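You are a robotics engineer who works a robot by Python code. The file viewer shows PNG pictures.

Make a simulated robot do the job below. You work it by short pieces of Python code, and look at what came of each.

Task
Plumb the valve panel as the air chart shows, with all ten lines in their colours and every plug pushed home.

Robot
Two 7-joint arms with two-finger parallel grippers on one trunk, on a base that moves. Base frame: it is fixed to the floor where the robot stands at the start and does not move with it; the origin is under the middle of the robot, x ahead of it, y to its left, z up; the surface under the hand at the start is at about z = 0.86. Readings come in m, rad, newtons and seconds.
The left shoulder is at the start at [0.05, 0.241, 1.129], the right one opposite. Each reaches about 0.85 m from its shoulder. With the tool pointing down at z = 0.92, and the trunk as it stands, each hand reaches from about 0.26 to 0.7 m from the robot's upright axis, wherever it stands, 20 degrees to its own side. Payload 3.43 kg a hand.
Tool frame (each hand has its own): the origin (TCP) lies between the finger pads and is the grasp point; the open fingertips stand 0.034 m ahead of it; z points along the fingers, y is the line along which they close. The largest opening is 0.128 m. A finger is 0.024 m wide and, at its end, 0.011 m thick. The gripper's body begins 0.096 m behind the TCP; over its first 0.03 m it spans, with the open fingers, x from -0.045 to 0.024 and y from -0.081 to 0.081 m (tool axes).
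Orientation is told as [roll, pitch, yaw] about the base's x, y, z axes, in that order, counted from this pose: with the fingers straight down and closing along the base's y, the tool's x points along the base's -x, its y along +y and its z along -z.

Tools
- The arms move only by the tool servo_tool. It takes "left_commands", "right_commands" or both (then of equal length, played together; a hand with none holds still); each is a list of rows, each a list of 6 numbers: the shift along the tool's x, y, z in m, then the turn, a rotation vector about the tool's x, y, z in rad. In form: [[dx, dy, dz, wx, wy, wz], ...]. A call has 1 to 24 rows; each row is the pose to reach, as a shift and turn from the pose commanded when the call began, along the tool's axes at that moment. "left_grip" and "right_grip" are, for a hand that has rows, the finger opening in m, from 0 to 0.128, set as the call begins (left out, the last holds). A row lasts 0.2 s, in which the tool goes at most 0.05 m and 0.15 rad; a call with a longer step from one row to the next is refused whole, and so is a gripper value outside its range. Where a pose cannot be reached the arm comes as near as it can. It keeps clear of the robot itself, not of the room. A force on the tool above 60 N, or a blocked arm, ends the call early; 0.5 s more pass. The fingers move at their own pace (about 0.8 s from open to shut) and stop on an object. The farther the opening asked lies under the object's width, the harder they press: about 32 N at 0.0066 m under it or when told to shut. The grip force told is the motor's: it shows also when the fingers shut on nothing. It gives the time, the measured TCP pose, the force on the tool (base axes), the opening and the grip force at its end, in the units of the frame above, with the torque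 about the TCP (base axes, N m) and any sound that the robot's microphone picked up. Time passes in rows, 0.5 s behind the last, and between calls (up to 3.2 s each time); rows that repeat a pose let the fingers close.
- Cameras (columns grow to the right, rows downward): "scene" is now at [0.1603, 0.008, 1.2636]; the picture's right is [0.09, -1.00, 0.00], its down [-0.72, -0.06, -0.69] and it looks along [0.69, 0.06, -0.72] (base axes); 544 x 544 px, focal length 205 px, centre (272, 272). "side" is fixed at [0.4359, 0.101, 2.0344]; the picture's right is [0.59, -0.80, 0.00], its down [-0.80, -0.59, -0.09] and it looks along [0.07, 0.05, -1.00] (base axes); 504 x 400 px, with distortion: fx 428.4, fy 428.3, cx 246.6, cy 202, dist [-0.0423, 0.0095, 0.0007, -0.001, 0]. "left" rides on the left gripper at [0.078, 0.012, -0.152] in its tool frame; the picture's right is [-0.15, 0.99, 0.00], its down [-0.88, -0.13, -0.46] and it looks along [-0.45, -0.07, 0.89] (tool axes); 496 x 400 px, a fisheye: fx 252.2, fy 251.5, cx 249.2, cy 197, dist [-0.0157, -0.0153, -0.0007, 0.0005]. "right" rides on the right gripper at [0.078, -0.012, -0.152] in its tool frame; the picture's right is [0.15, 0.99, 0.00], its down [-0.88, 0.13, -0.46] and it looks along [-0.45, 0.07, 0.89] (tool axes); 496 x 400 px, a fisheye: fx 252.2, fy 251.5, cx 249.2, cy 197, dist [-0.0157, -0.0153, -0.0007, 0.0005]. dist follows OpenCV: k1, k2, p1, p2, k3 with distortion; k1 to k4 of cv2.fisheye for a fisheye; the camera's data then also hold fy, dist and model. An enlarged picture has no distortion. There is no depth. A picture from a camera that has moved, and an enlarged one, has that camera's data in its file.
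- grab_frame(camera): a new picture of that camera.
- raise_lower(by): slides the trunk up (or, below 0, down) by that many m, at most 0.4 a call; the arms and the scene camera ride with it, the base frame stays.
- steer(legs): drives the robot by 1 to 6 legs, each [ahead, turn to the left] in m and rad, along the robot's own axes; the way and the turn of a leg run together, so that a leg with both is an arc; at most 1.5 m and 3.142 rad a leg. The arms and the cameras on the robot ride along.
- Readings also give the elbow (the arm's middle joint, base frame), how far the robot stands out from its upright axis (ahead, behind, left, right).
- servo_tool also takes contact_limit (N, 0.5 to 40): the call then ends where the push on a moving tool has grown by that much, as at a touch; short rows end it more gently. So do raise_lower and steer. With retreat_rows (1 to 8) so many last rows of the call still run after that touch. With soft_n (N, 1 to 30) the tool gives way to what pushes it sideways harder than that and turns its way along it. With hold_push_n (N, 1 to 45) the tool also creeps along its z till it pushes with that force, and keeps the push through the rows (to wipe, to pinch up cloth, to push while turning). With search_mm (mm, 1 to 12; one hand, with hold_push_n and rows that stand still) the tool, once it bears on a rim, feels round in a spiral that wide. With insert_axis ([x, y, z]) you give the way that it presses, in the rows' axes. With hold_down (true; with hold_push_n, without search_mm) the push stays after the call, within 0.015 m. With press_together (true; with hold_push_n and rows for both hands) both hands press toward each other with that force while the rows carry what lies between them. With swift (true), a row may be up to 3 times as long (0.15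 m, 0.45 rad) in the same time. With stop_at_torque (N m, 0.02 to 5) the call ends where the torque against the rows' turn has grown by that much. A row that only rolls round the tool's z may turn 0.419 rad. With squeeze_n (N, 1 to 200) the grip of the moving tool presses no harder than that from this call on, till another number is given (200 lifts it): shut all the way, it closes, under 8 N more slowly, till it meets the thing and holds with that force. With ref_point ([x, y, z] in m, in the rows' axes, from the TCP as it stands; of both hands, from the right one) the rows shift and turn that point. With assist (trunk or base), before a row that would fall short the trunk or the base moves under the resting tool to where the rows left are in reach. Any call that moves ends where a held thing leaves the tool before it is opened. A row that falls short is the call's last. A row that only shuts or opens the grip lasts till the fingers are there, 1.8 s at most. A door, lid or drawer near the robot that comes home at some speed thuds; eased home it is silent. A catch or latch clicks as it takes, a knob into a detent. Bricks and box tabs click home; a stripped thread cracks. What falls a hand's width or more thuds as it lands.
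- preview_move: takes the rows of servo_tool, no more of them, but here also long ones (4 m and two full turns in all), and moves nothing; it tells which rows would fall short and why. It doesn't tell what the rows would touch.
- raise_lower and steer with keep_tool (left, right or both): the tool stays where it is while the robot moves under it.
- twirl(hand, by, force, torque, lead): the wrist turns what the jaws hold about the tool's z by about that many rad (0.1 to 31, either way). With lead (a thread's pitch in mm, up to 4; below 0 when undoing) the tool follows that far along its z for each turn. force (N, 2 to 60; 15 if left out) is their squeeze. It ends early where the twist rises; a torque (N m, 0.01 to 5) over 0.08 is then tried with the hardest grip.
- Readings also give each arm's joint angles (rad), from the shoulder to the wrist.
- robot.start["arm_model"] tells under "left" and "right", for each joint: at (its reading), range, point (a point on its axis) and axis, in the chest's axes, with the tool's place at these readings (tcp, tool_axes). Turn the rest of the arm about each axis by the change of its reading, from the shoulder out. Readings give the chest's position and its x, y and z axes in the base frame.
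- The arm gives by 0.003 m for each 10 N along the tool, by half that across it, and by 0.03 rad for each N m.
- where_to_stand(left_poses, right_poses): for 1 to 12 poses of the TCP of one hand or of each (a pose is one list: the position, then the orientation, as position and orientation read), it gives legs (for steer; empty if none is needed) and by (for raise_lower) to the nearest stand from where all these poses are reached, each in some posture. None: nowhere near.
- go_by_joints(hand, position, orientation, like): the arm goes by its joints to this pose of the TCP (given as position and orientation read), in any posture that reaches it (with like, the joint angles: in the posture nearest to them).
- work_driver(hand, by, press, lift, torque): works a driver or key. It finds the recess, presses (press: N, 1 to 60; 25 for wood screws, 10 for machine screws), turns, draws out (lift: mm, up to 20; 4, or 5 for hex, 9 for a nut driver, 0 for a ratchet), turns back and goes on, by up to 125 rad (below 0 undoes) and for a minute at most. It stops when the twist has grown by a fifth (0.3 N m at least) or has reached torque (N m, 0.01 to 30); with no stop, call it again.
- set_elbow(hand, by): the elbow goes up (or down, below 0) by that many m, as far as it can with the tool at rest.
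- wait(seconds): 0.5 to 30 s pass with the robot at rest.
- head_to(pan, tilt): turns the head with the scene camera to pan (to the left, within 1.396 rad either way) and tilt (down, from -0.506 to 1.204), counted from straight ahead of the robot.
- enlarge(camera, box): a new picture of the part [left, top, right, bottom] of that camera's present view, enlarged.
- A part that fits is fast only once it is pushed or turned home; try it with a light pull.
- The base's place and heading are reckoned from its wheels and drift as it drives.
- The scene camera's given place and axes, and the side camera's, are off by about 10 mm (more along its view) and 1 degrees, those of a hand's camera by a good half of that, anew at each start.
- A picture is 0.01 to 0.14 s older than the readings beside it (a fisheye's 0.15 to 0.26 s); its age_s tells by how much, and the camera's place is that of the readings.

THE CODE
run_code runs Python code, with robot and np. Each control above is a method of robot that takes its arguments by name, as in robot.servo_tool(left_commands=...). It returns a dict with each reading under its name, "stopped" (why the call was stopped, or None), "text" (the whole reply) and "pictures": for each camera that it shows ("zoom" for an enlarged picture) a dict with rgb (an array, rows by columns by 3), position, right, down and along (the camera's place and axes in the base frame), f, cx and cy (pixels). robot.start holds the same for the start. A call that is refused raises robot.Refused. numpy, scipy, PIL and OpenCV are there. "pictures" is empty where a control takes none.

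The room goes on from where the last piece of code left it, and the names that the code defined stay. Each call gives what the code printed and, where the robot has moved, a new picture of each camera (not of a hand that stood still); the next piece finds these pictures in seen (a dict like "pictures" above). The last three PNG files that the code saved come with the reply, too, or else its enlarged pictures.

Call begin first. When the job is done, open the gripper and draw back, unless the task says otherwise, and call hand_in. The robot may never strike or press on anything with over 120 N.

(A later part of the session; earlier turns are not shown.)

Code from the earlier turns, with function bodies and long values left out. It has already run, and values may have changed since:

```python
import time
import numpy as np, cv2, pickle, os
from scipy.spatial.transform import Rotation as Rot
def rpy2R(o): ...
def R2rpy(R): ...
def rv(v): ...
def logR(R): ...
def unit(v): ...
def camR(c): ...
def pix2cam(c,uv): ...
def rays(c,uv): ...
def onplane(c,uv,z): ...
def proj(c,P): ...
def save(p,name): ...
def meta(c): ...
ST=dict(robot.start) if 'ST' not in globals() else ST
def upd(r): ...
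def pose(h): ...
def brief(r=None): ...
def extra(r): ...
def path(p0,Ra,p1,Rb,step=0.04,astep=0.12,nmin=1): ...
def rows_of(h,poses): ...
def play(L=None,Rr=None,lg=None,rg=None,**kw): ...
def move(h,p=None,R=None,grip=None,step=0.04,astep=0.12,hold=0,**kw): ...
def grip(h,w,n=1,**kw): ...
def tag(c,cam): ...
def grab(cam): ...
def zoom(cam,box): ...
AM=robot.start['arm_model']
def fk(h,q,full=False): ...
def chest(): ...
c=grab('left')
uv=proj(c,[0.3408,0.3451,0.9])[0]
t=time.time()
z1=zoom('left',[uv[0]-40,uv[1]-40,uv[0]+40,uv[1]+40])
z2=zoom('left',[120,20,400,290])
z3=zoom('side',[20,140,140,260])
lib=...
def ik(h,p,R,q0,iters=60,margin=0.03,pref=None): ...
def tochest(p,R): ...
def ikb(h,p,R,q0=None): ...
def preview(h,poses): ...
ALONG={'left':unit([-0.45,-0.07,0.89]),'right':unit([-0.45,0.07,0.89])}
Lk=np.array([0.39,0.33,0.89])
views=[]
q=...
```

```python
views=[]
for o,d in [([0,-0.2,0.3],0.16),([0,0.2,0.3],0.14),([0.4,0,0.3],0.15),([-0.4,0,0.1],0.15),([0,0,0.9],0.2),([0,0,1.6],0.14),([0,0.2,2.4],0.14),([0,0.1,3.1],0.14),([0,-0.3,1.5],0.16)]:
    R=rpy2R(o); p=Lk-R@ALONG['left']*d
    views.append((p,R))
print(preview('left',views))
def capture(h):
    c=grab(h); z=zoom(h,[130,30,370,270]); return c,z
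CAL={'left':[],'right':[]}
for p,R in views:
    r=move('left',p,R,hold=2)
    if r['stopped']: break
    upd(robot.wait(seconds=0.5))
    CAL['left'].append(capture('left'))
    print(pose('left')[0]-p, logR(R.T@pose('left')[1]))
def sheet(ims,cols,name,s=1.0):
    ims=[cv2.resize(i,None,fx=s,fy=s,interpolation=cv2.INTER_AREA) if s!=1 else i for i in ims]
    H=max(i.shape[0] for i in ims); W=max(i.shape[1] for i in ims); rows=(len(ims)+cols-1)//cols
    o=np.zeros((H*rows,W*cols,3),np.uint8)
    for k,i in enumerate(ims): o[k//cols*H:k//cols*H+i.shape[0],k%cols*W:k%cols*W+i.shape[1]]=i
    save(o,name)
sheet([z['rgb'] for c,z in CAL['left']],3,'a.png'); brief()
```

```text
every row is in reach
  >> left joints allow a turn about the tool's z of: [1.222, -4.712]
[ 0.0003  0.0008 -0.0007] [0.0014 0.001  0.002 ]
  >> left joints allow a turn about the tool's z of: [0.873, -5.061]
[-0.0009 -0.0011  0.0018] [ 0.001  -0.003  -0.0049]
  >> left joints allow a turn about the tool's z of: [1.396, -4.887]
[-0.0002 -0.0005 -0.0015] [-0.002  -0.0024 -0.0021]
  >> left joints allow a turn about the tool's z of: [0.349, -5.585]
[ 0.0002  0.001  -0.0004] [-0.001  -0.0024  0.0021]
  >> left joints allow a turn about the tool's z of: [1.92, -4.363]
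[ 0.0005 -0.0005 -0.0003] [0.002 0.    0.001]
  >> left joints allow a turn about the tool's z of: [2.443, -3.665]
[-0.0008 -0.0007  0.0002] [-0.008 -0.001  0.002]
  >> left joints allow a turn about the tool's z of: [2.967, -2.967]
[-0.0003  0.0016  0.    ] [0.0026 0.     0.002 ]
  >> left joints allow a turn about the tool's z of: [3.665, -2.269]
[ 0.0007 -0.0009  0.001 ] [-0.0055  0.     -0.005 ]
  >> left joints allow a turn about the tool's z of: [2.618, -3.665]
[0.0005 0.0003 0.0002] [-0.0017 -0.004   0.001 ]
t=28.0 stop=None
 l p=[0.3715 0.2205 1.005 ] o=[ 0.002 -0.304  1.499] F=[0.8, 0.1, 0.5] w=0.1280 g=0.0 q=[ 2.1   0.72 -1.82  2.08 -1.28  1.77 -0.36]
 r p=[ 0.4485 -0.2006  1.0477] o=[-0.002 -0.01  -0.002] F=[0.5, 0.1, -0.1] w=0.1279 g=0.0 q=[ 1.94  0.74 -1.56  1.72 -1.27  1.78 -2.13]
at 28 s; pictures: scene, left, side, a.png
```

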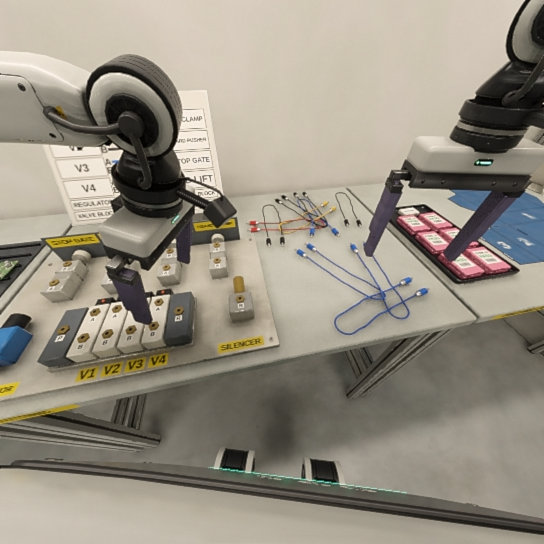

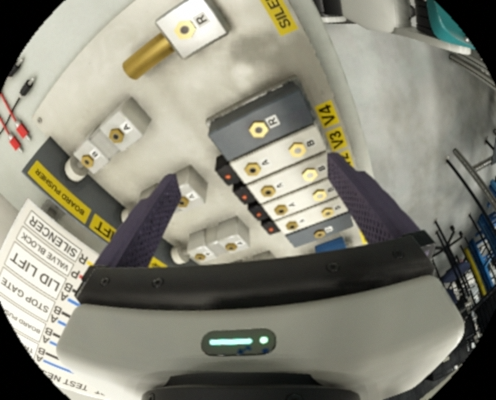

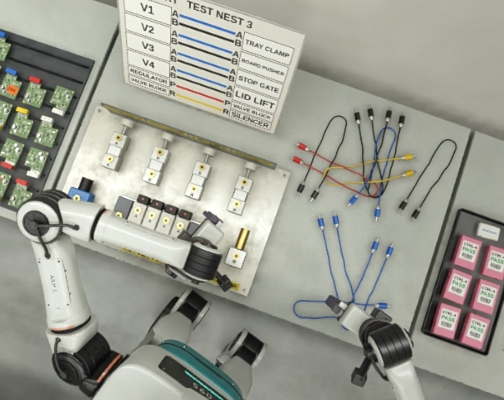

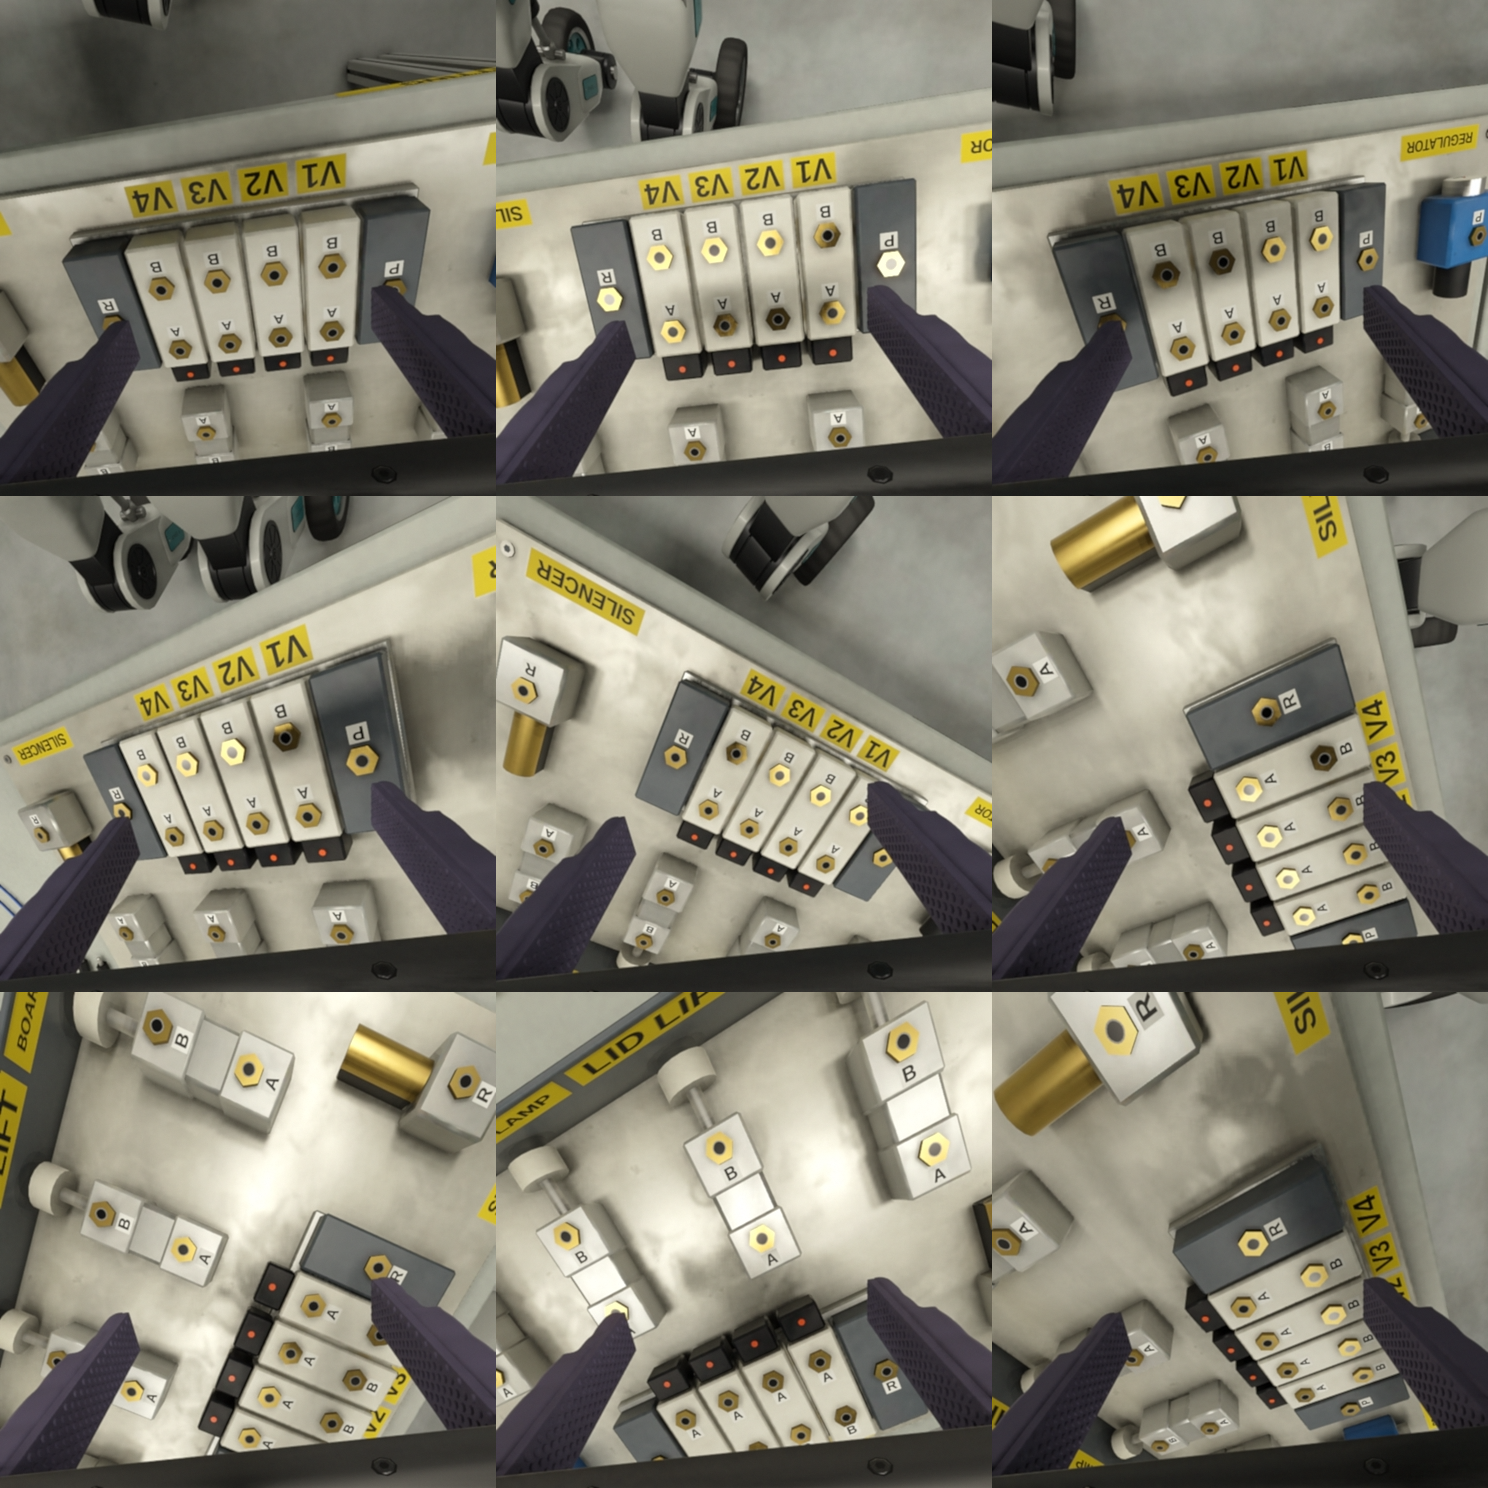

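```python
obs={0:dict(V4B=(161,289),V3B=(217,281),V2B=(273,274),V1B=(332,267),V4A=(180,350),V3A=(229,344),V2A=(280,337),V1A=(332,331),LLA=(205,432),TCA=(331,420)),
1:dict(V4B=(659,257),V3B=(714,250),V2B=(770,243),V1B=(827,235),P=(891,264),R=(609,299),V4A=(673,331),V3A=(724,325),V2A=(778,319),V1A=(832,313),LLA=(695,451),TCA=(840,437)),
2:dict(V4B=(1167,275),V3B=(1223,261),V2B=(1274,249),V1B=(1322,238),P=(1368,259),V4A=(1183,349),V3A=(1233,333),V2A=(1280,320),V1A=(1323,307),LLA=(1206,455),TCA=(1327,410)),
3:dict(V4B=(147,775),V3B=(187,764),V2B=(233,752),V1B=(286,738),P=(362,761),V4A=(174,836),V3A=(213,831),V2A=(257,824),V1A=(308,816),SIL=(41,834),BPA=(125,933),LLA=(216,933),TCA=(341,934)),
4:dict(SIL=(523,691),R=(675,757),V4B=(737,752),V3B=(779,775),V2B=(821,796),V4A=(708,810),V3A=(749,829),V2A=(788,847),V1A=(825,864),BPA=(543,848),LLA=(666,897),LLB=(644,941),TCA=(773,941)),
5:dict(R=(1267,712),V4B=(1324,758),V3B=(1340,809),V2B=(1356,854),V1B=(1369,895),V4A=(1249,789),V3A=(1269,836),V2A=(1287,879),V1A=(1304,916),BPA=(1021,681),TCA=(1193,952)),
6:dict(BPB=(157,1026),BPA=(248,1070),SIL=(465,1081),LLB=(101,1214),LLA=(183,1249),R=(378,1268),V4A=(313,1306),V3A=(290,1353),V2A=(269,1397),V1A=(249,1439),V3B=(355,1380),V2B=(332,1423),TCA=(132,1391)),
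7:dict(BPB=(903,1041),BPA=(934,1149),LLB=(719,1147),LLA=(762,1239),TCB=(566,1237),R=(886,1371),V4A=(820,1362),V3A=(773,1382),V2A=(728,1402),V1A=(685,1420),V4B=(846,1416),V3B=(801,1435)),
8:dict(SIL=(1116,1030),R=(1253,1243),V4B=(1314,1276),V3B=(1334,1315),V2B=(1350,1348),V1B=(1364,1375),V4A=(1243,1308),V3A=(1267,1342),V2A=(1287,1370),V1A=(1305,1395),P=(1351,1409),BPA=(1003,1244),TCA=(1210,1428),TCB=(1160,1446))}
OBS=[(CAL['left'][k][1],n,np.array(uv,float)%496) for k,d in obs.items() for n,uv in d.items()]
from scipy.optimize import least_squares
for c,z in CAL['left']:
    print(z['tR'].T@(z['position']-z['tp']), logR(z['tR'].T@camR(z)), z['f'],z['cx'],z['cy'])
HE={}
z=CAL['left'][0][1]
def corr(c,x):
    c=dict(c); Rc=camR(c); c['position']=np.asarray(c['position'])+Rc@x[:3]; Rn=Rc@rv(x[3:6])
    c['right'],c['down'],c['along']=Rn.T; return c
def tri(L):
    A=np.zeros((3,3));b=np.zeros(3)
    for c,uv in L:
        d=rays(c,uv)[0]; M=np.eye(3)-np.outer(d,d); A+=M; b+=M@c['position']
    return np.linalg.solve(A,b)
def BA(OBS):
    names=sorted(set(n for _,n,_ in OBS))
    P0=np.array([tri([(c,uv) for c,m,uv in OBS if m==n]) for n in names])
    def res(x):
        P=dict(zip(names,x[6:].reshape(-1,3))); cache={}; o=[]
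        for c,n,uv in OBS:
            if id(c) not in cache: cache[id(c)]=corr(c,x[:6])
            o.append(proj(cache[id(c)],P[n])[0]-uv)
        return np.concatenate(o)
    s=least_squares(res,np.r_[np.zeros(6),P0.ravel()],loss='soft_l1',f_scale=1.0,x_scale=1e-3)
    return s.x[:6],dict(zip(names,s.x[6:].reshape(-1,3))),s.fun.reshape(-1,2)
x,P,f=BA(OBS); print(x,np.sqrt((f**2).mean()))
for n in P: print(n,P[n])
i=0
for k,d in obs.items():
    print(k,f[i:i+len(d)].mean(0),f[i:i+len(d)].std(0)); i+=len(d)
```

```text
[ 0.0787  0.0101 -0.1526] [-0.3514 -0.4063  1.6823] 387.7 245.7 357.7
[ 0.0784  0.0104 -0.1524] [-0.3493 -0.4065  1.6833] 387.7 245.7 357.7
[ 0.0779  0.012  -0.1522] [-0.3527 -0.4049  1.6828] 387.7 245.7 357.7
[ 0.0778  0.0114 -0.1526] [-0.3509 -0.4086  1.6819] 387.7 245.7 357.7
[ 0.0787  0.0112 -0.153 ] [-0.3499 -0.4024  1.6835] 387.7 245.7 357.7
[ 0.0776  0.0108 -0.1527] [-0.3491 -0.4043  1.6825] 387.7 245.7 357.7
[ 0.0772  0.0128 -0.1536] [-0.3498 -0.4063  1.6796] 387.7 245.7 357.7
[ 0.0777  0.0117 -0.1504] [-0.3491 -0.4087  1.6811] 387.7 245.7 357.7
[ 0.079   0.0128 -0.1519] [-0.3512 -0.4048  1.6849] 387.7 245.7 357.7
[ 0.003  -0.0017 -0.023  -0.0178 -0.0177  0.0139] 0.9652644500906907
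BPA [0.5107 0.1769 0.9125]
BPB [0.5741 0.1933 0.9088]
LLA [0.4773 0.2978 0.9127]
LLB [0.5409 0.3155 0.9103]
P [0.2984 0.4254 0.9146]
R [0.3553 0.2174 0.9135]
SIL [0.3937 0.0965 0.9126]
TCA [0.4444 0.4187 0.9131]
TCB [0.5069 0.4366 0.9118]
V1A [0.3408 0.3903 0.9132]
V1B [0.2854 0.3747 0.9147]
V2A [0.3519 0.3499 0.9133]
V2B [0.2962 0.3343 0.9148]
V3A [0.3629 0.3094 0.9134]
V3B [0.3073 0.2943 0.9137]
V4A [0.3739 0.2692 0.9134]
V4B [0.3187 0.2541 0.9131]
0 [ 1.2195 -0.0617] [0.5298 0.3461]
1 [0.9486 0.4225] [0.4804 0.6035]
2 [-1.7237  0.2792] [0.7926 0.3696]
3 [-1.1203 -1.3179] [0.9533 0.6253]
4 [-0.04    0.3515] [0.5604 0.6428]
5 [0.9793 0.4794] [0.5295 0.4844]
6 [-0.3836 -1.2096] [0.2921 0.6803]
7 [0.2519 0.2246] [0.4625 0.2033]
8 [-0.1689  0.1852] [0.2765 0.3888]
at 28 s; pictures: none, as the robot has not moved
```

```python
views=[([0.40,0.20,1.00],[0,0,0.3]),([0.50,0.24,1.00],[0,0,0.3]),([0.47,0.40,0.99],[0,0,0.3]),([0.42,0.50,1.0],[0,0,0.3]),([0.33,0.47,1.01],[0,0,0.3]),([0.38,0.40,1.13],[0,-0.2,0.3]),([0.40,0.22,1.13],[0,-0.2,0.3]),([0.35,0.32,0.975],[0,0,0.3])]
views=[(np.array(p),rpy2R(o)) for p,o in views]
print(preview('left',views))
def extra(r):
    keys=('time_s','left_','right_','trunk travel','robot x','stands out','chest ','head pan','at ','left joints allow','right joints allow')
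    L=[l for l in r['text'].split('\n') if l.strip() and not l.startswith(keys)]
    if L: print('  >>',' | '.join(L))
for p,R in views:
    r=move('left',p,R,hold=2)
    if r['stopped']: break
    upd(robot.wait(seconds=0.5))
    CAL['left'].append(capture('left'))
sheet([z['rgb'] for c,z in CAL['left'][9:]],3,'a.png'); brief()
```

```text
every row is in reach
t=44.1 stop=None
 l p=[0.3481 0.3191 0.9759] o=[-0.005 -0.001  0.301] F=[-0.3, 0.4, 0.5] w=0.1280 g=0.2 q=[ 1.98  1.31 -1.72  2.17 -1.34  1.7  -1.97]
 r p=[ 0.4502 -0.2003  1.048 ] o=[-0.002 -0.01  -0.002] F=[-0.1, 0.1, -0.1] w=0.1279 g=0.0 q=[ 1.94  0.74 -1.56  1.72 -1.27  1.78 -2.13]
at 44 s; pictures: scene, left, side, a.png
```

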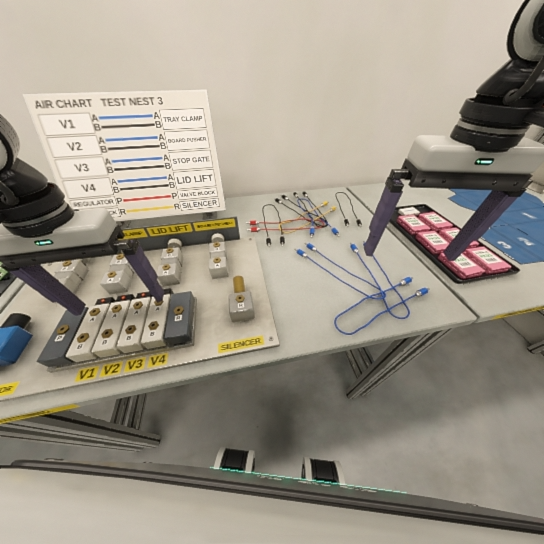

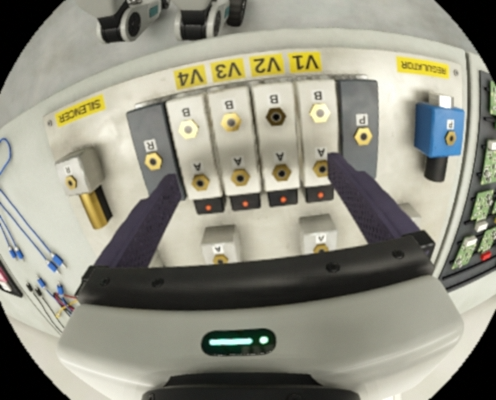

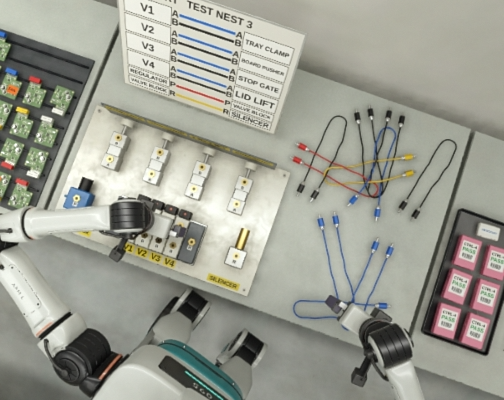

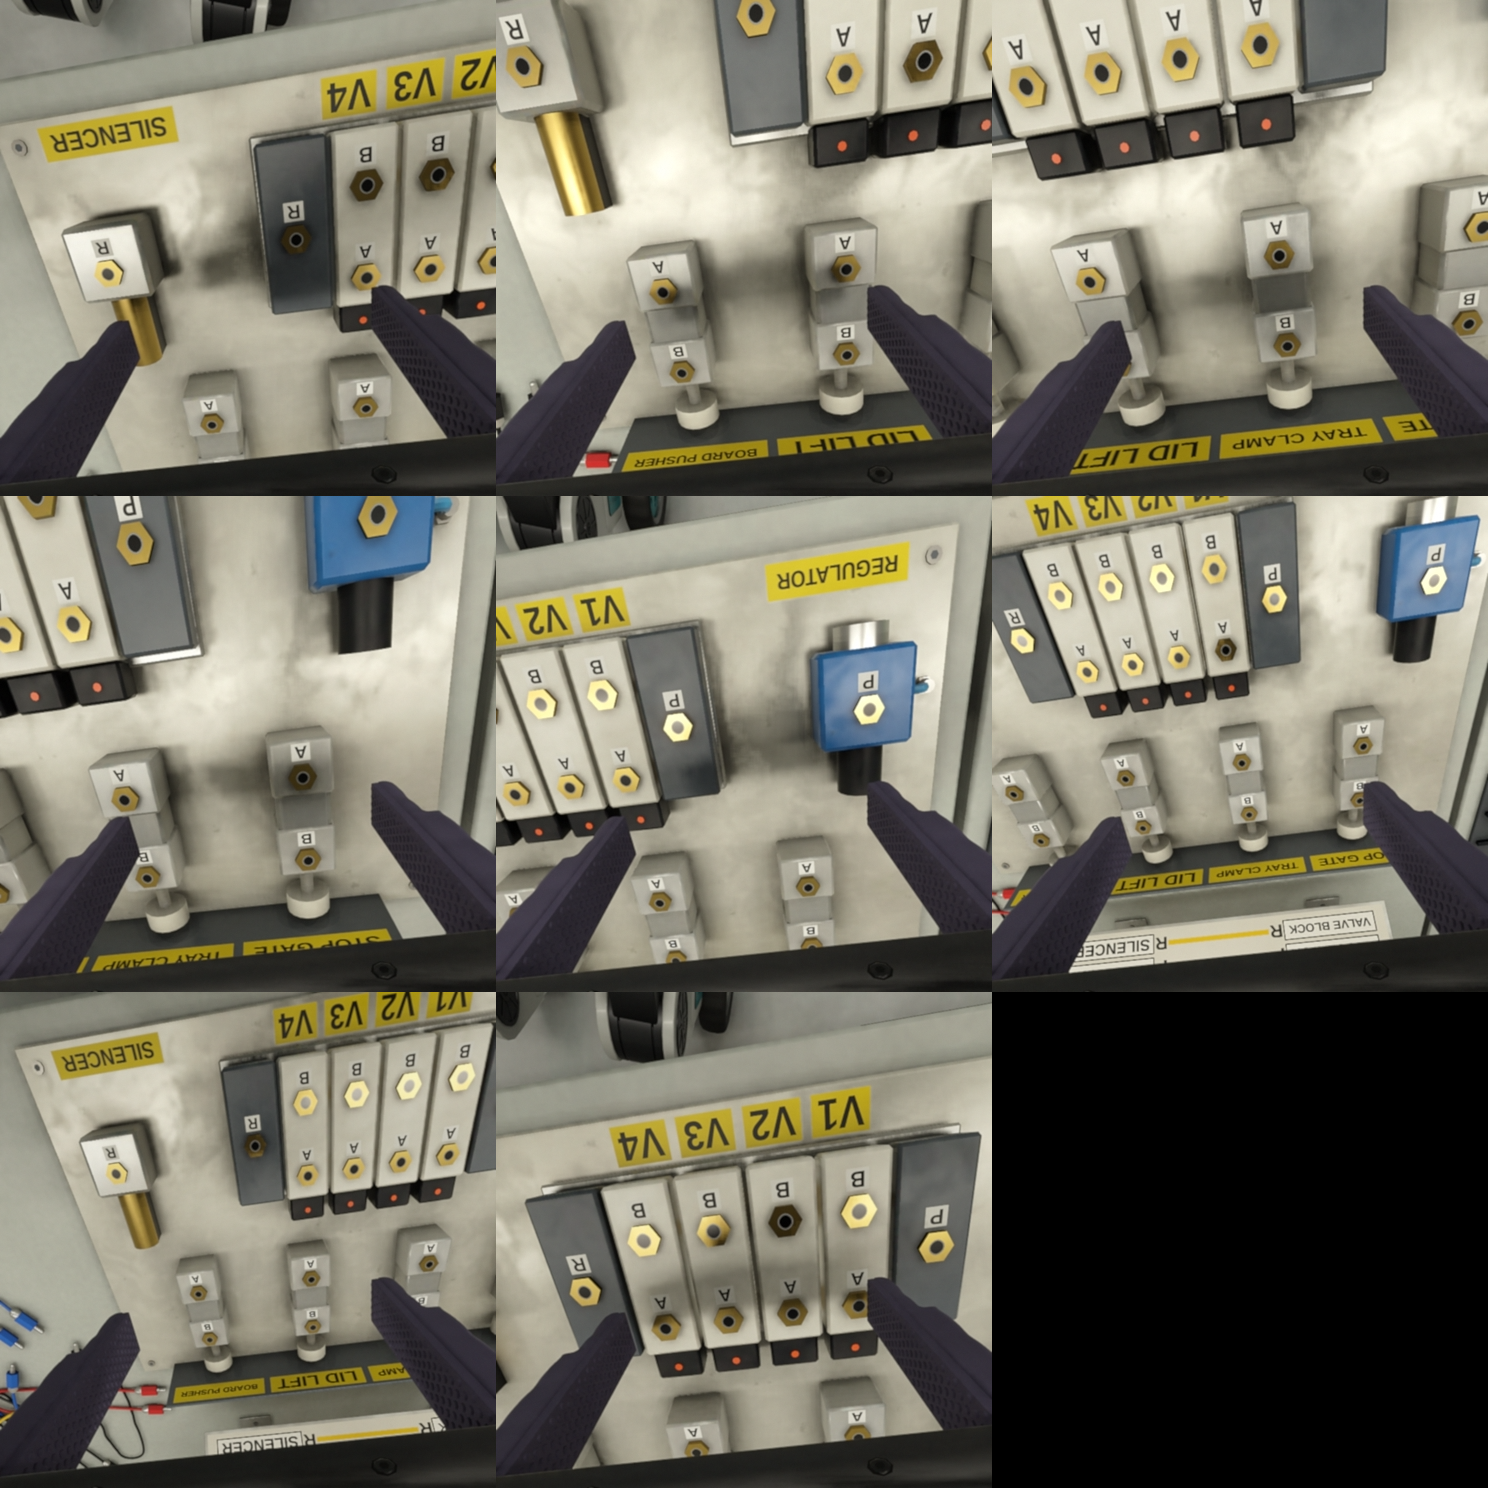

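```python
obs.update({9:dict(SIL=(107,274),R=(296,239),V4B=(367,185),V3B=(437,174),V4A=(366,277),V3A=(430,269),BPA=(212,423),LLA=(366,407)),
10:dict(SIL=(523,67),V4A=(845,73),V3A=(924,61),BPA=(662,291),BPB=(681,372),LLA=(846,269),LLB=(846,355)),
11:dict(V4A=(1025,87),V3A=(1102,74),V2A=(1180,60),V1A=(1260,45),LLA=(1089,282),TCA=(1279,255),TCB=(1287,346),SGB=(1467,323)),
12:dict(P=(134,543),V1A=(73,624),REG=(377,515),TCA=(124,800),TCB=(147,877),SGA=(303,778),SGB=(308,860)),
13:dict(V2B=(541,704),V1B=(601,695),P=(677,727),REG=(869,709),V3A=(515,794),V2A=(569,788),V1A=(625,780),TCA=(660,902),SGA=(808,887)),
14:dict(R=(1022,641),V4B=(1060,596),V3B=(1110,587),V2B=(1161,578),V1B=(1214,569),P=(1274,599),REG=(1434,581),V4A=(1087,672),V3A=(1132,665),V2A=(1178,657),V1A=(1226,650),BPA=(1013,793),BPB=(1041,840),LLA=(1125,777),LLB=(1142,827),TCA=(1242,762),TCB=(1249,814),SGA=(1363,746)),
15:dict(SIL=(116,1174),R=(255,1146),V4B=(305,1102),V3B=(356,1094),V2B=(408,1086),V1B=(462,1077),V4A=(308,1176),V3A=(354,1169),V2A=(401,1162),V1A=(449,1155),BPA=(198,1293),BPB=(209,1338),LLA=(311,1278),LLB=(313,1326),TCA=(429,1264)),
16:dict(R=(584,1292),V4B=(644,1241),V3B=(713,1231),V2B=(785,1221),V1B=(859,1211),P=(936,1247),V4A=(665,1329),V3A=(728,1321),V2A=(792,1313))})
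obs[2]['REG']=(1479,235)
lib=r'''
from scipy.ndimage import map_coordinates, gaussian_filter
from scipy.optimize import least_squares, minimize
def corr(c,x):
    c=dict(c); Rc=camR(c); c['position']=np.asarray(c['position'])+Rc@x[:3]; Rn=Rc@rv(x[3:6])
    c['right'],c['down'],c['along']=Rn.T; return c
def tri(L):
    A=np.zeros((3,3));b=np.zeros(3)
    for c,uv in L:
        d=rays(c,uv)[0]; M=np.eye(3)-np.outer(d,d); A+=M; b+=M@c['position']
    return np.linalg.solve(A,b)
def rect(c,P,half,res,ex=(1,0,0),ey=(0,1,0)):
    """picture of the plane through P; columns along ex, rows along -ey"""
    hx,hy=(half,half) if np.isscalar(half) else half
    gx=np.arange(-hx,hx+res/2,res); gy=np.arange(-hy,hy+res/2,res)
    X,Y=np.meshgrid(gx,-gy)
    W=np.asarray(P)+X[...,None]*np.asarray(ex)+Y[...,None]*np.asarray(ey)
    uv=proj(c,W.reshape(-1,3)).reshape(X.shape+(2,)).astype(np.float32)
    return cv2.remap(c['rgb'],uv[...,0],uv[...,1],cv2.INTER_CUBIC),W
def ringfit(c,P,search=0.003):
    res=0.0002; im,W=rect(c,P,0.006+search,res); im=gaussian_filter(im.astype(float),(1,1,0))
    n=im.shape[0]; m=(n-1)/2; rr=np.arange(0.002,0.0052,res)/res; th=np.linspace(0,2*np.pi,40,endpoint=False)
    dx=rr[:,None]*np.cos(th); dy=rr[:,None]*np.sin(th)
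    def sc(u):
        pr=np.array([map_coordinates(im[...,k],[m+u[1]+dy,m+u[0]+dx],order=1).mean(1) for k in range(3)])
        return -(np.diff(pr,axis=1)**2).sum()
    g=np.arange(-search,search+1e-6,0.0006)/res
    u0=min(((a,b) for a in g for b in g),key=sc)
    s=minimize(sc,np.array(u0,float),method='Nelder-Mead',options=dict(initial_simplex=np.array(u0)+np.array([[0,0],[1.5,0],[0,1.5]]),xatol=0.05,fatol=1e9))
    Q=np.asarray(P)+np.array([s.x[0],-s.x[1],0])*res
    return Q,proj(c,Q)[0],-s.fun
'''
open('lib3.py','w').write(lib); exec(lib)
OBS=[]
for k,d in obs.items():
    z=CAL['left'][k][1]
    for n,uv in d.items():
        uv=np.array(uv,float)%496
        Q,uv2,s=ringfit(z,onplane(z,uv,0.91)[0],0.0012)
        OBS.append((z,n,uv2 if np.linalg.norm(uv2-uv)<2 else uv))
def rep(OBS):
    x,P,f=BA(OBS); print(x,np.sqrt((f**2).mean()))
    i=0
    for k,d in obs.items():
        print(k,f[i:i+len(d)].mean(0),f[i:i+len(d)].std(0)); i+=len(d)
    return x,P
x,P=rep(OBS)
for n in P: print(n,P[n])
hp=np.mean([z['tR'].T@(z['position']-z['tp']) for c,z in CAL['left']],0); hR=Rot.from_matrix([z['tR'].T@camR(z) for c,z in CAL['left']]).mean().as_matrix()
cache={}
def viaT(z):
    if id(z) not in cache:
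        c=dict(z); c['position']=z['tp']+z['tR']@hp; c['right'],c['down'],c['along']=(z['tR']@hR).T; cache[id(z)]=c
    return cache[id(z)]
x2,P2=rep([(viaT(z),n,uv) for z,n,uv in OBS])
```

```text
[ 0.0005  0.0014 -0.0102 -0.0095 -0.0104 -0.0026] 0.9433905550982479
0 [ 1.1995 -0.6066] [0.2874 0.4968]
1 [1.4828 0.0513] [0.4244 0.6889]
2 [-1.4176  0.0295] [0.5742 0.3749]
3 [-0.6457 -1.879 ] [0.4098 0.3579]
4 [0.2002 0.8982] [0.4113 0.2548]
5 [1.2978 0.3246] [0.3957 0.579 ]
6 [-0.4394 -1.3375] [0.4292 0.5068]
7 [0.2454 0.2855] [0.3746 0.25  ]
8 [-0.2261  0.1097] [0.2113 0.2409]
9 [-0.7141  0.6637] [0.3672 0.4376]
10 [-0.4901 -1.289 ] [0.113  0.3066]
11 [-0.4207  1.6291] [0.5339 0.7274]
12 [ 0.4055 -1.3457] [0.3121 0.6178]
13 [-0.4844  0.9004] [0.195  0.3964]
14 [-0.4238 -0.3355] [0.507  0.5488]
15 [0.5679 0.9843] [0.1567 0.2587]
16 [0.6206 0.0505] [0.1796 0.2768]
BPA [0.5087 0.1851 0.9129]
BPB [0.5683 0.2028 0.9131]
LLA [0.4743 0.3009 0.9125]
LLB [0.5344 0.3185 0.9133]
P [0.3009 0.4202 0.9138]
R [0.3586 0.2216 0.914 ]
REG [0.2713 0.5394 0.9124]
SGA [0.4088 0.5329 0.9095]
SGB [0.4651 0.548  0.9171]
SIL [0.3979 0.1056 0.913 ]
TCA [0.4409 0.4163 0.9136]
TCB [0.5004 0.4339 0.9138]
V1A [0.3416 0.3872 0.9141]
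V1B [0.2888 0.3715 0.9139]
V2A [0.3528 0.3486 0.9141]
V2B [0.3    0.3329 0.9141]
V3A [0.3641 0.3102 0.914 ]
V3B [0.3112 0.2944 0.9144]
V4A [0.3755 0.2717 0.9141]
V4B [0.3227 0.256  0.9141]
[ 0.0006  0.0013 -0.0083 -0.0097 -0.0088 -0.0133] 0.7625700473715243
0 [-0.2698 -0.6021] [0.4343 0.4773]
1 [0.0379 0.2255] [0.228  0.6809]
2 [0.2989 0.7487] [0.3448 0.2381]
3 [-0.5162 -0.4376] [0.3671 0.5064]
4 [0.0434 0.0789] [0.2953 0.3234]
5 [-0.1752  0.8913] [0.1483 0.4547]
6 [ 0.5435 -0.3342] [0.2954 0.2681]
7 [-1.0175 -0.2864] [0.3023 0.5802]
8 [ 0.791  -1.0031] [0.3685 0.4195]
9 [0.4534 2.43  ] [0.5703 0.9806]
10 [-0.4811  0.8868] [0.5131 0.3829]
11 [-0.3604 -1.4117] [0.3805 0.6918]
12 [-0.2486 -0.3241] [0.2613 0.636 ]
13 [0.7317 0.6279] [0.2506 0.2391]
14 [0.0037 0.425 ] [0.3192 0.2852]
15 [-0.0898 -0.359 ] [0.1975 0.3256]
16 [-0.0476 -0.1883] [0.3855 0.3394]
at 44 s; pictures: none, as the robot has not moved
```

```python
lib=r'''
def nominal(h):
    s=1 if h=='left' else -1
    c=robot.start['pictures'][h]
    return np.array([0.078,0.012*s,-0.152])
NOM={}
HE={'left':np.zeros(6),'right':np.zeros(6)}
def fuse(c):
    """fused tool pose from reading and camera file"""
    hp,hR=NOM[c['cam']]
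    R2=camR(c)@hR.T; p2=np.asarray(c['position'])-R2@hp
    R=c['tR']@rv(0.5*logR(c['tR'].T@R2)); p=0.5*(c['tp']+p2)
    return p,R
def cal(c,x=None):
    c=dict(c); h=c['cam']
    if h not in NOM: return c
    p,R=fuse(c); hp,hR=NOM[h]
    c['position']=p+R@hp; c['right'],c['down'],c['along']=(R@hR).T; c['tp'],c['tR']=p,R
    return corr(c,HE[h] if x is None else x)
def BA2(OBS,fixP=None,x0=None):
    names=sorted(set(n for _,n,_ in OBS)); views=[]; 
    for c,_,_ in OBS:
        if not any(c is v for v in views): views.append(c)
    base=[cal(v,np.zeros(6)) for v in views]
    idx=[[ (names.index(n),uv) for c,n,uv in OBS if c is v] for v in views]
    P0=np.array([tri([(cal(c),uv) for c,m,uv in OBS if m==n]) if not(fixP and n in fixP) else fixP[n] for n in names])
    nv=len(views)
    def res(x):
        E=x[6:6+6*nv].reshape(-1,6); P=x[6+6*nv:].reshape(-1,3); o=[]
        for b,e,I in zip(base,E,idx):
            c=corr(corr(b,e),x[:6]); o.append(((proj(c,P[[i for i,_ in I]])-np.array([u for _,u in I]))/0.25).ravel())
        o.append((E/[.0005,.0005,.0005,.0015,.0015,.0015]).ravel())
        o.append(x[:6]/[.006,.006,.008,.012,.012,.012])
        if fixP: o.append(np.array([(P[i]-fixP[n])/0.0001 for i,n in enumerate(names) if n in fixP]).ravel())
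        return np.concatenate(o)
    s=least_squares(res,np.r_[np.zeros(6+6*nv),P0.ravel()],loss='soft_l1',f_scale=2.0,x_scale=1e-3)
    cov=np.linalg.inv(s.jac.T@s.jac)
    print('x',s.x[:6],'sd',np.sqrt(np.diag(cov))[:6],'rms px',0.25*np.sqrt((s.fun[:2*len(OBS)]**2).mean()),'pose err',s.x[6:6+6*nv].reshape(-1,6).std(0))
    return s.x[:6],dict(zip(names,s.x[6+6*nv:].reshape(-1,3)))
'''
open('lib4.py','w').write(lib); exec(lib)
NOM['left']=(hp,hR); print(hp,hR)
x,P=BA2(OBS); HE['left']=x
ey=unit((P['V1A']+P['V1B']+P['TCA']+P['TCB']+P['P']-P['V4A']-P['V4B']-P['BPA']-P['BPB']-P['R'])*[1,1,0]); ex=np.cross(ey,[0,0,1]); print(np.degrees(np.arctan2(ex[1],ex[0])))
O=(P['P']+P['R'])/2
for n in P: print(n,P[n],np.round([(P[n]-O)@ex*1000,(P[n]-O)@ey*1000],1))
```

```text
[ 0.0778  0.0109 -0.1522] [[-0.1464 -0.8806 -0.4507]
 [ 0.9892 -0.1303 -0.0667]
 [ 0.     -0.4556  0.8902]]
x [ 0.0003  0.0013 -0.0089 -0.0101 -0.0093 -0.0062] sd [0.0003 0.0005 0.0009 0.0009 0.0011 0.0014] rms px 0.2083977867742609 pose err [0.0002 0.0004 0.0005 0.0008 0.0007 0.0008]
16.5468104868431
BPA [0.5088 0.1863 0.914 ] [ 132.8 -179.9]
BPB [0.5682 0.204  0.9142] [ 194.7 -179.9]
LLA [0.4747 0.3013 0.9126] [132.9 -60. ]
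LLB [0.5341 0.3189 0.9142] [194.7 -60. ]
P [0.3009 0.4196 0.9139] [ -0. 103.]
R [0.3596 0.2223 0.914 ] [   0. -103.]
REG [0.271  0.5379 0.9136] [  4.9 224.8]
SGA [0.4064 0.5313 0.9135] [132.8 179.9]
SGB [0.4656 0.5488 0.9138] [194.6 179.9]
SIL [0.3991 0.107  0.9143] [   5.  -224.7]
TCA [0.4406 0.4163 0.9137] [132.9  60. ]
TCB [0.4999 0.4339 0.9139] [194.8  60. ]
V1A [0.3419 0.387  0.9139] [30. 60.]
V1B [0.2892 0.3713 0.9139] [-25.   59.9]
V2A [0.3533 0.3486 0.914 ] [30. 20.]
V2B [0.3007 0.333  0.914 ] [-25.   19.9]
V3A [0.3647 0.3103 0.914 ] [ 30. -20.]
V3B [0.3121 0.2946 0.914 ] [-25. -20.]
V4A [0.3761 0.272  0.914 ] [ 30. -60.]
V4B [0.3235 0.2563 0.9141] [-24.9 -60. ]
at 44 s; pictures: none, as the robot has not moved
```

```python
PM={'P':(0,103),'R':(0,-103),'REG':(5,225),'SIL':(5,-225)}
for i,y in enumerate((60,20,-20,-60)): PM['V%dA'%(i+1)]=(30,y); PM['V%dB'%(i+1)]=(-25,y)
for n,y in (('SG',180),('TC',60),('LL',-60),('BP',-180)): PM[n+'A']=(133,y); PM[n+'B']=(195,y)
PAN=np.array([O[0],O[1],np.arctan2(ex[1],ex[0])]); ZP=0.914
def port(n,pan=None):
    x,y,a=PAN if pan is None else pan; u,v=np.array(PM[n] if isinstance(n,str) else n)/1000
    return np.array([x+u*np.cos(a)-v*np.sin(a),y+u*np.sin(a)+v*np.cos(a),ZP])
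print(PAN, max(np.linalg.norm(port(n)-P[n]) for n in PM))
PAN0=PAN.copy()
move('left',[0.33,0.52,1.08],rpy2R([0,0,0.5]))
Lk=np.array([0.44,0.15,0.91])
views=[]
for o,d in [([0,0,0.3],0.14),([0.4,0,0.3],0.15),([0,-0.3,0.3],0.14),([0.2,0,-0.6],0.14),([0.3,0,-1.5],0.14),([0.4,0,-2.4],0.12)]:
    R=rpy2R(o); R=rv([o[0],o[1],0])@rpy2R([0,0,o[2]]); p=Lk-R@ALONG['right']*d
    views.append((p,R))
views+=[(np.array(p),rpy2R(o)) for p,o in [([0.48,0.12,1.0],[0.2,0,-1.0]),([0.42,0.22,1.01],[0.3,0,0.3]),([0.42,0.10,1.12],[0.2,-0.2,0.3]),([0.50,0.08,0.99],[0.1,-0.1,0.4])]]
print(preview('right',views)); brief()
```

```text
[0.3303 0.321  0.2888] 0.0013828744698180372
  >> left hand out of reach, approached as far as the arm can: row 6 (row 6: joint 1, 6 at its end (1 is at the shoulder); short by 0.038 m and 0.035 rad)
  off by 0.0392 m 0.039 rad
right hand would fall short: row 8 (row 8: the arm would meet the robot's body; short by 0.007 m and 0.07 rad; another posture of the arm reaches the last pose; with assist the robot looks for a place from which the rows are in reach)
t=46.3 stop=None
 l p=[0.3352 0.4862 1.0609] o=[0.002 0.005 0.461] F=[-0.6, 0.8, -0.3] w=0.1280 g=0.0 q=[ 2.97  1.47 -2.49  1.78 -1.36  2.01 -2.37]
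 r p=[ 0.4496 -0.1994  1.0482] o=[ 0.    -0.012  0.   ] F=[0.6, -1.1, -0.4] w=0.1279 g=0.0 q=[ 1.93  0.74 -1.55  1.72 -1.27  1.78 -2.13]
at 46 s; pictures: scene, left, side
```

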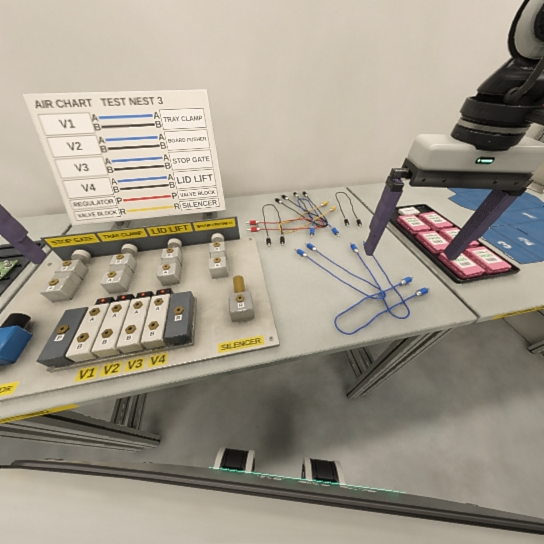

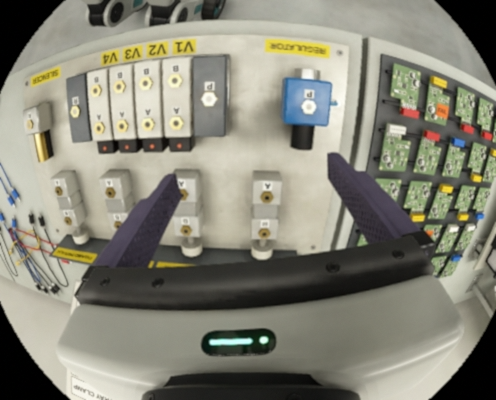

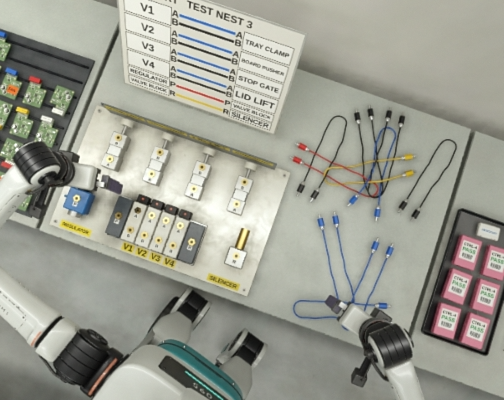

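```python
move('left',[0.33,0.52,1.05],rpy2R([0,-0.3,0.5]))
del views[7]
for p,R in views:
    r=move('right',p,R,hold=2)
    if r['stopped']: break
    upd(robot.wait(seconds=0.5))
    CAL['right'].append(capture('right'))
hp=np.mean([z['tR'].T@(z['position']-z['tp']) for c,z in CAL['right']],0); hR=Rot.from_matrix([z['tR'].T@camR(z) for c,z in CAL['right']]).mean().as_matrix()
NOM['right']=(hp,hR); print(hp)
def overlay(c,names=None):
    im=c['rgb'].copy()
    for n in (names or PM):
        if (port(n)-c['position'])@c['along']<0.03: continue
        u=proj(c,port(n))[0]
        if 0<u[0]<im.shape[1] and 0<u[1]<im.shape[0]:
            cv2.drawMarker(im,(int(round(u[0])),int(round(u[1]))),(255,0,0),cv2.MARKER_CROSS,8,1); cv2.putText(im,n,(int(u[0])+8,int(u[1])-8),0,0.4,(255,0,255),1)
    return im
sheet([overlay(cal(z)) for c,z in CAL['right']],3,'a.png'); brief()
```

```text
>> left hand out of reach, approached as far as the arm can: row 1 (row 1: joint 1, 6 at its end (1 is at the shoulder); short by 0.01 m and 0.087 rad)
  off by 0.0346 m 0.285 rad
[ 0.0777 -0.0115 -0.1518]
t=70.3 stop=None
 l p=[0.3372 0.4876 1.06  ] o=[ 0.003 -0.016  0.471] F=[0.5, 0.9, 0.4] w=0.1280 g=0.1 q=[ 2.97  1.49 -2.49  1.8  -1.38  2.01 -2.37]
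 r p=[0.4993 0.0798 0.9901] o=[ 0.102 -0.098  0.401] F=[-0.2, -1.0, -0.6] w=0.1279 g=0.0 q=[ 1.79 -0.01 -1.58  1.15 -1.36  1.51 -2.38]
at 70 s; pictures: scene, right, side, a.png
```

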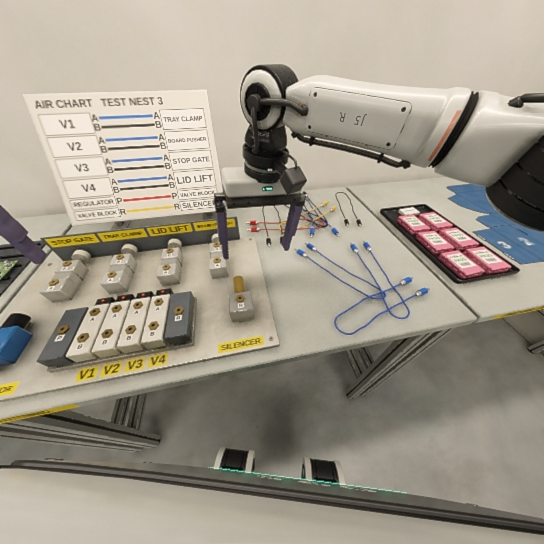

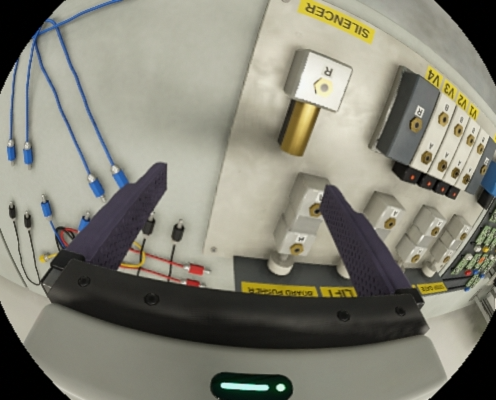

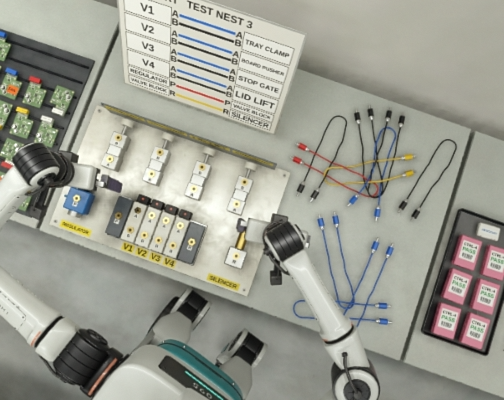

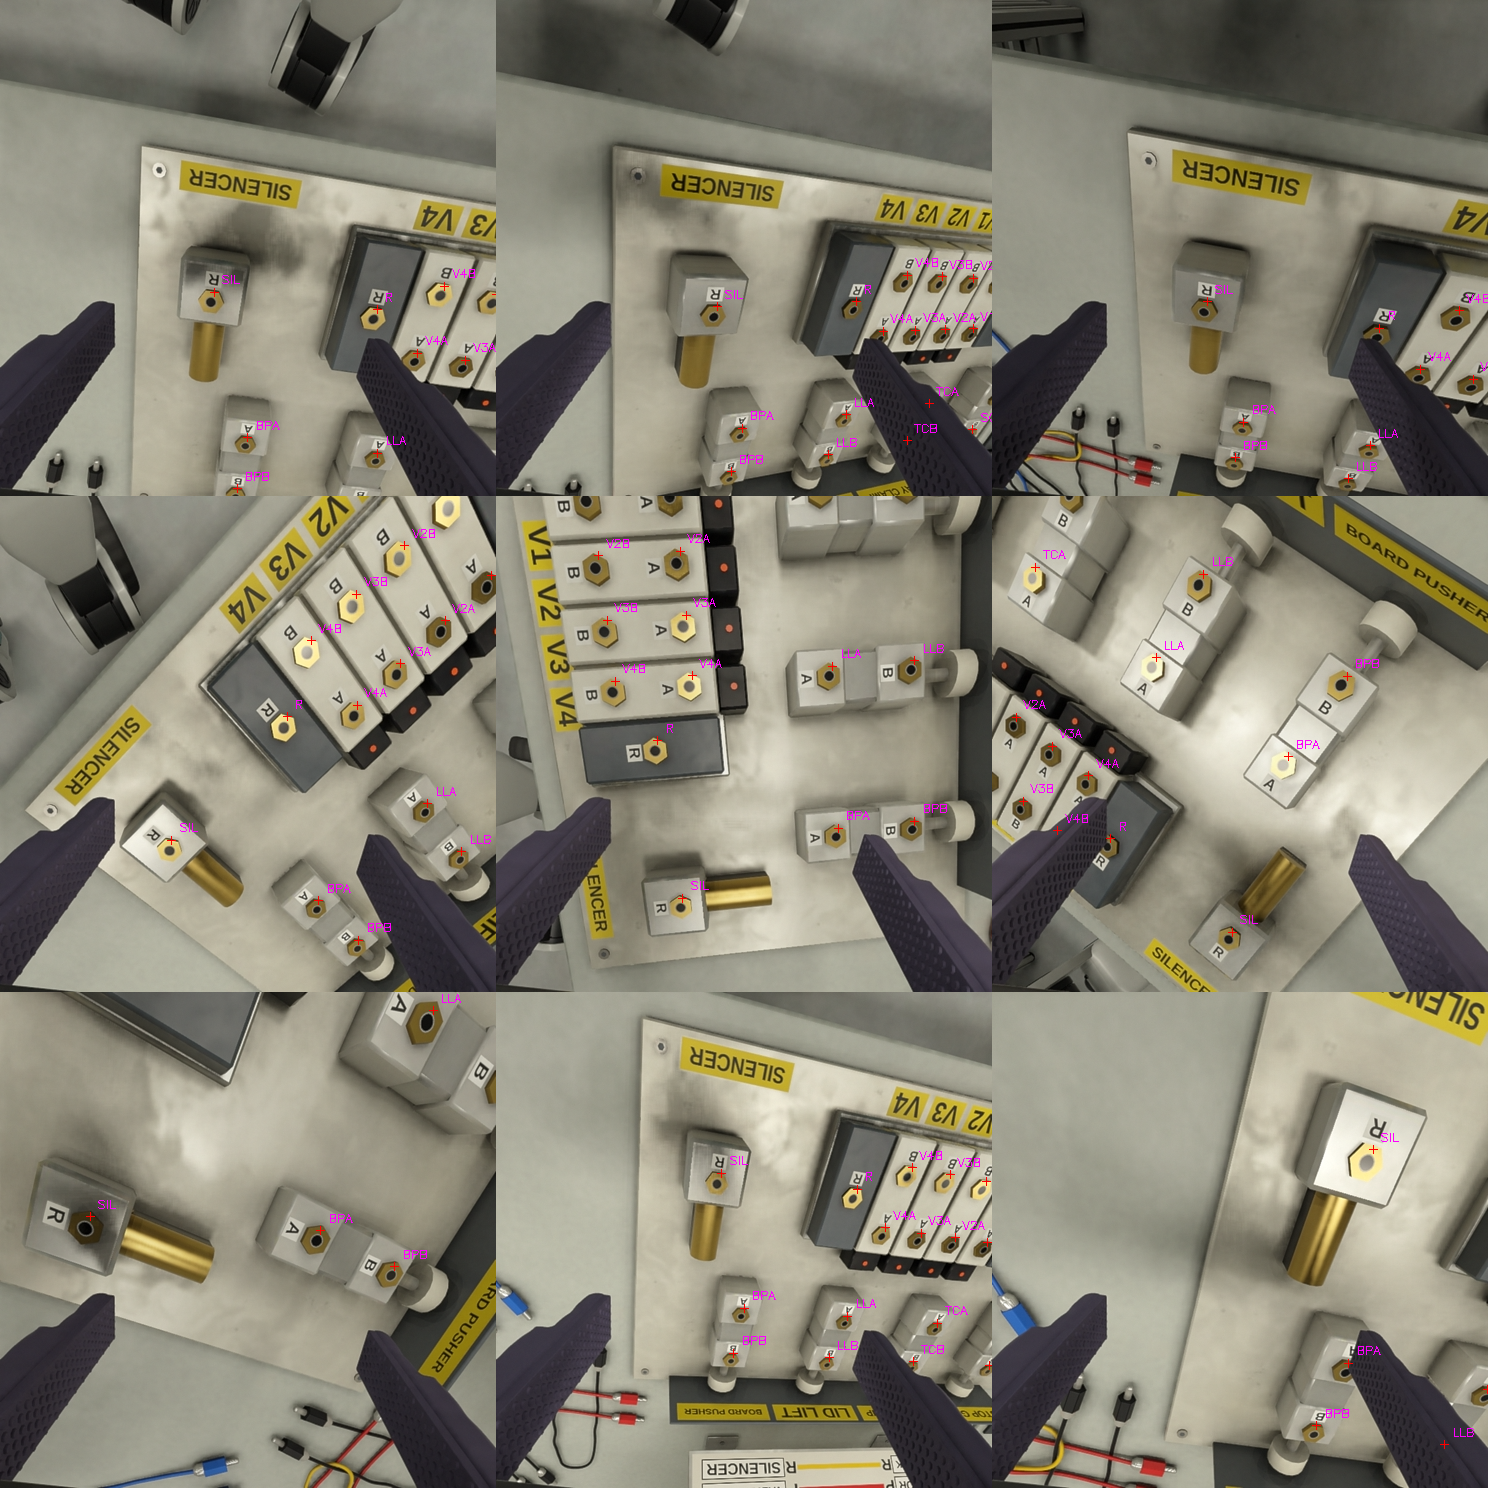

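```python
vis={0:'SIL R V4B V4A V3A BPA LLA',1:'SIL R V4B V3B V2B V3A V2A BPA LLA LLB',2:'SIL V4B V4A BPA BPB LLA',3:'SIL R V4B V3B V2B V4A V3A V2A BPA BPB LLA LLB',4:'SIL R V4B V3B V2B V4A V3A V2A BPA BPB LLA LLB',5:'SIL V2A V3A V4A V3B BPA BPB LLA LLB TCA',6:'SIL BPA BPB LLA',7:'SIL R V4B V3B V4A V3A V2A BPA BPB LLA LLB TCA',8:'SIL BPB'}
HE['right']=np.array([0.001,-0.003,0,0.012,0.004,0])
for it in range(2):
    OBSR=[]
    for k,s in vis.items():
        z=CAL['right'][k][1]; c=cal(z)
        for n in s.split():
            Q,uv,sc=ringfit(c,port(n),0.004 if it==0 else 0.002)
            if it==0 or np.linalg.norm(Q-port(n))<0.002: OBSR.append((z,n,uv))
    x,Pr=BA2(OBSR,{n:port(n) for n in PM}); HE['right']=x; print(len(OBSR))
sheet([overlay(cal(z)) for c,z in CAL['right'][3:7]],2,'a.png')
x2,P2=BA2(OBSR)
for n in P2: print(n,(P2[n]-port(n))*1000)
```

```text
x [ 0.0033 -0.0049 -0.0003  0.0079 -0.0028  0.0035] sd [0.0003 0.0003 0.0002 0.001  0.001  0.0007] rms px 0.9127866193744502 pose err [0.0003 0.0007 0.0004 0.0009 0.0006 0.0005]
75
x [ 0.0032 -0.0052 -0.0002  0.0067 -0.0027  0.0037] sd [0.0003 0.0003 0.0002 0.0009 0.0009 0.0007] rms px 0.04648038609414613 pose err [0.0003 0.0005 0.0003 0.0006 0.0006 0.0005]
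75
x [ 0.0036 -0.0051  0.0007  0.0073 -0.0028  0.0036] sd [0.0006 0.0007 0.0015 0.0013 0.0018 0.0029] rms px 0.03936418820264533 pose err [0.0002 0.0003 0.0004 0.0006 0.0005 0.0004]
BPA [ 0.3438  0.5556 -0.3699]
BPB [ 0.2633  0.538  -0.4914]
LLA [ 0.3662  0.4343 -0.4765]
LLB [ 0.2693  0.4454 -0.5448]
R [ 0.4917  0.458  -0.2751]
SIL [ 0.4727  0.6286 -0.2431]
TCA [ 0.2737  0.2937 -0.483 ]
V2A [ 0.4355  0.392  -0.3986]
V2B [ 0.5095  0.3622 -0.3369]
V3A [ 0.4541  0.4085 -0.3606]
V3B [ 0.5563  0.3654 -0.2686]
V4A [ 0.4624  0.4253 -0.4093]
V4B [ 0.5533  0.4108 -0.297 ]
at 70 s; pictures: a.png
```

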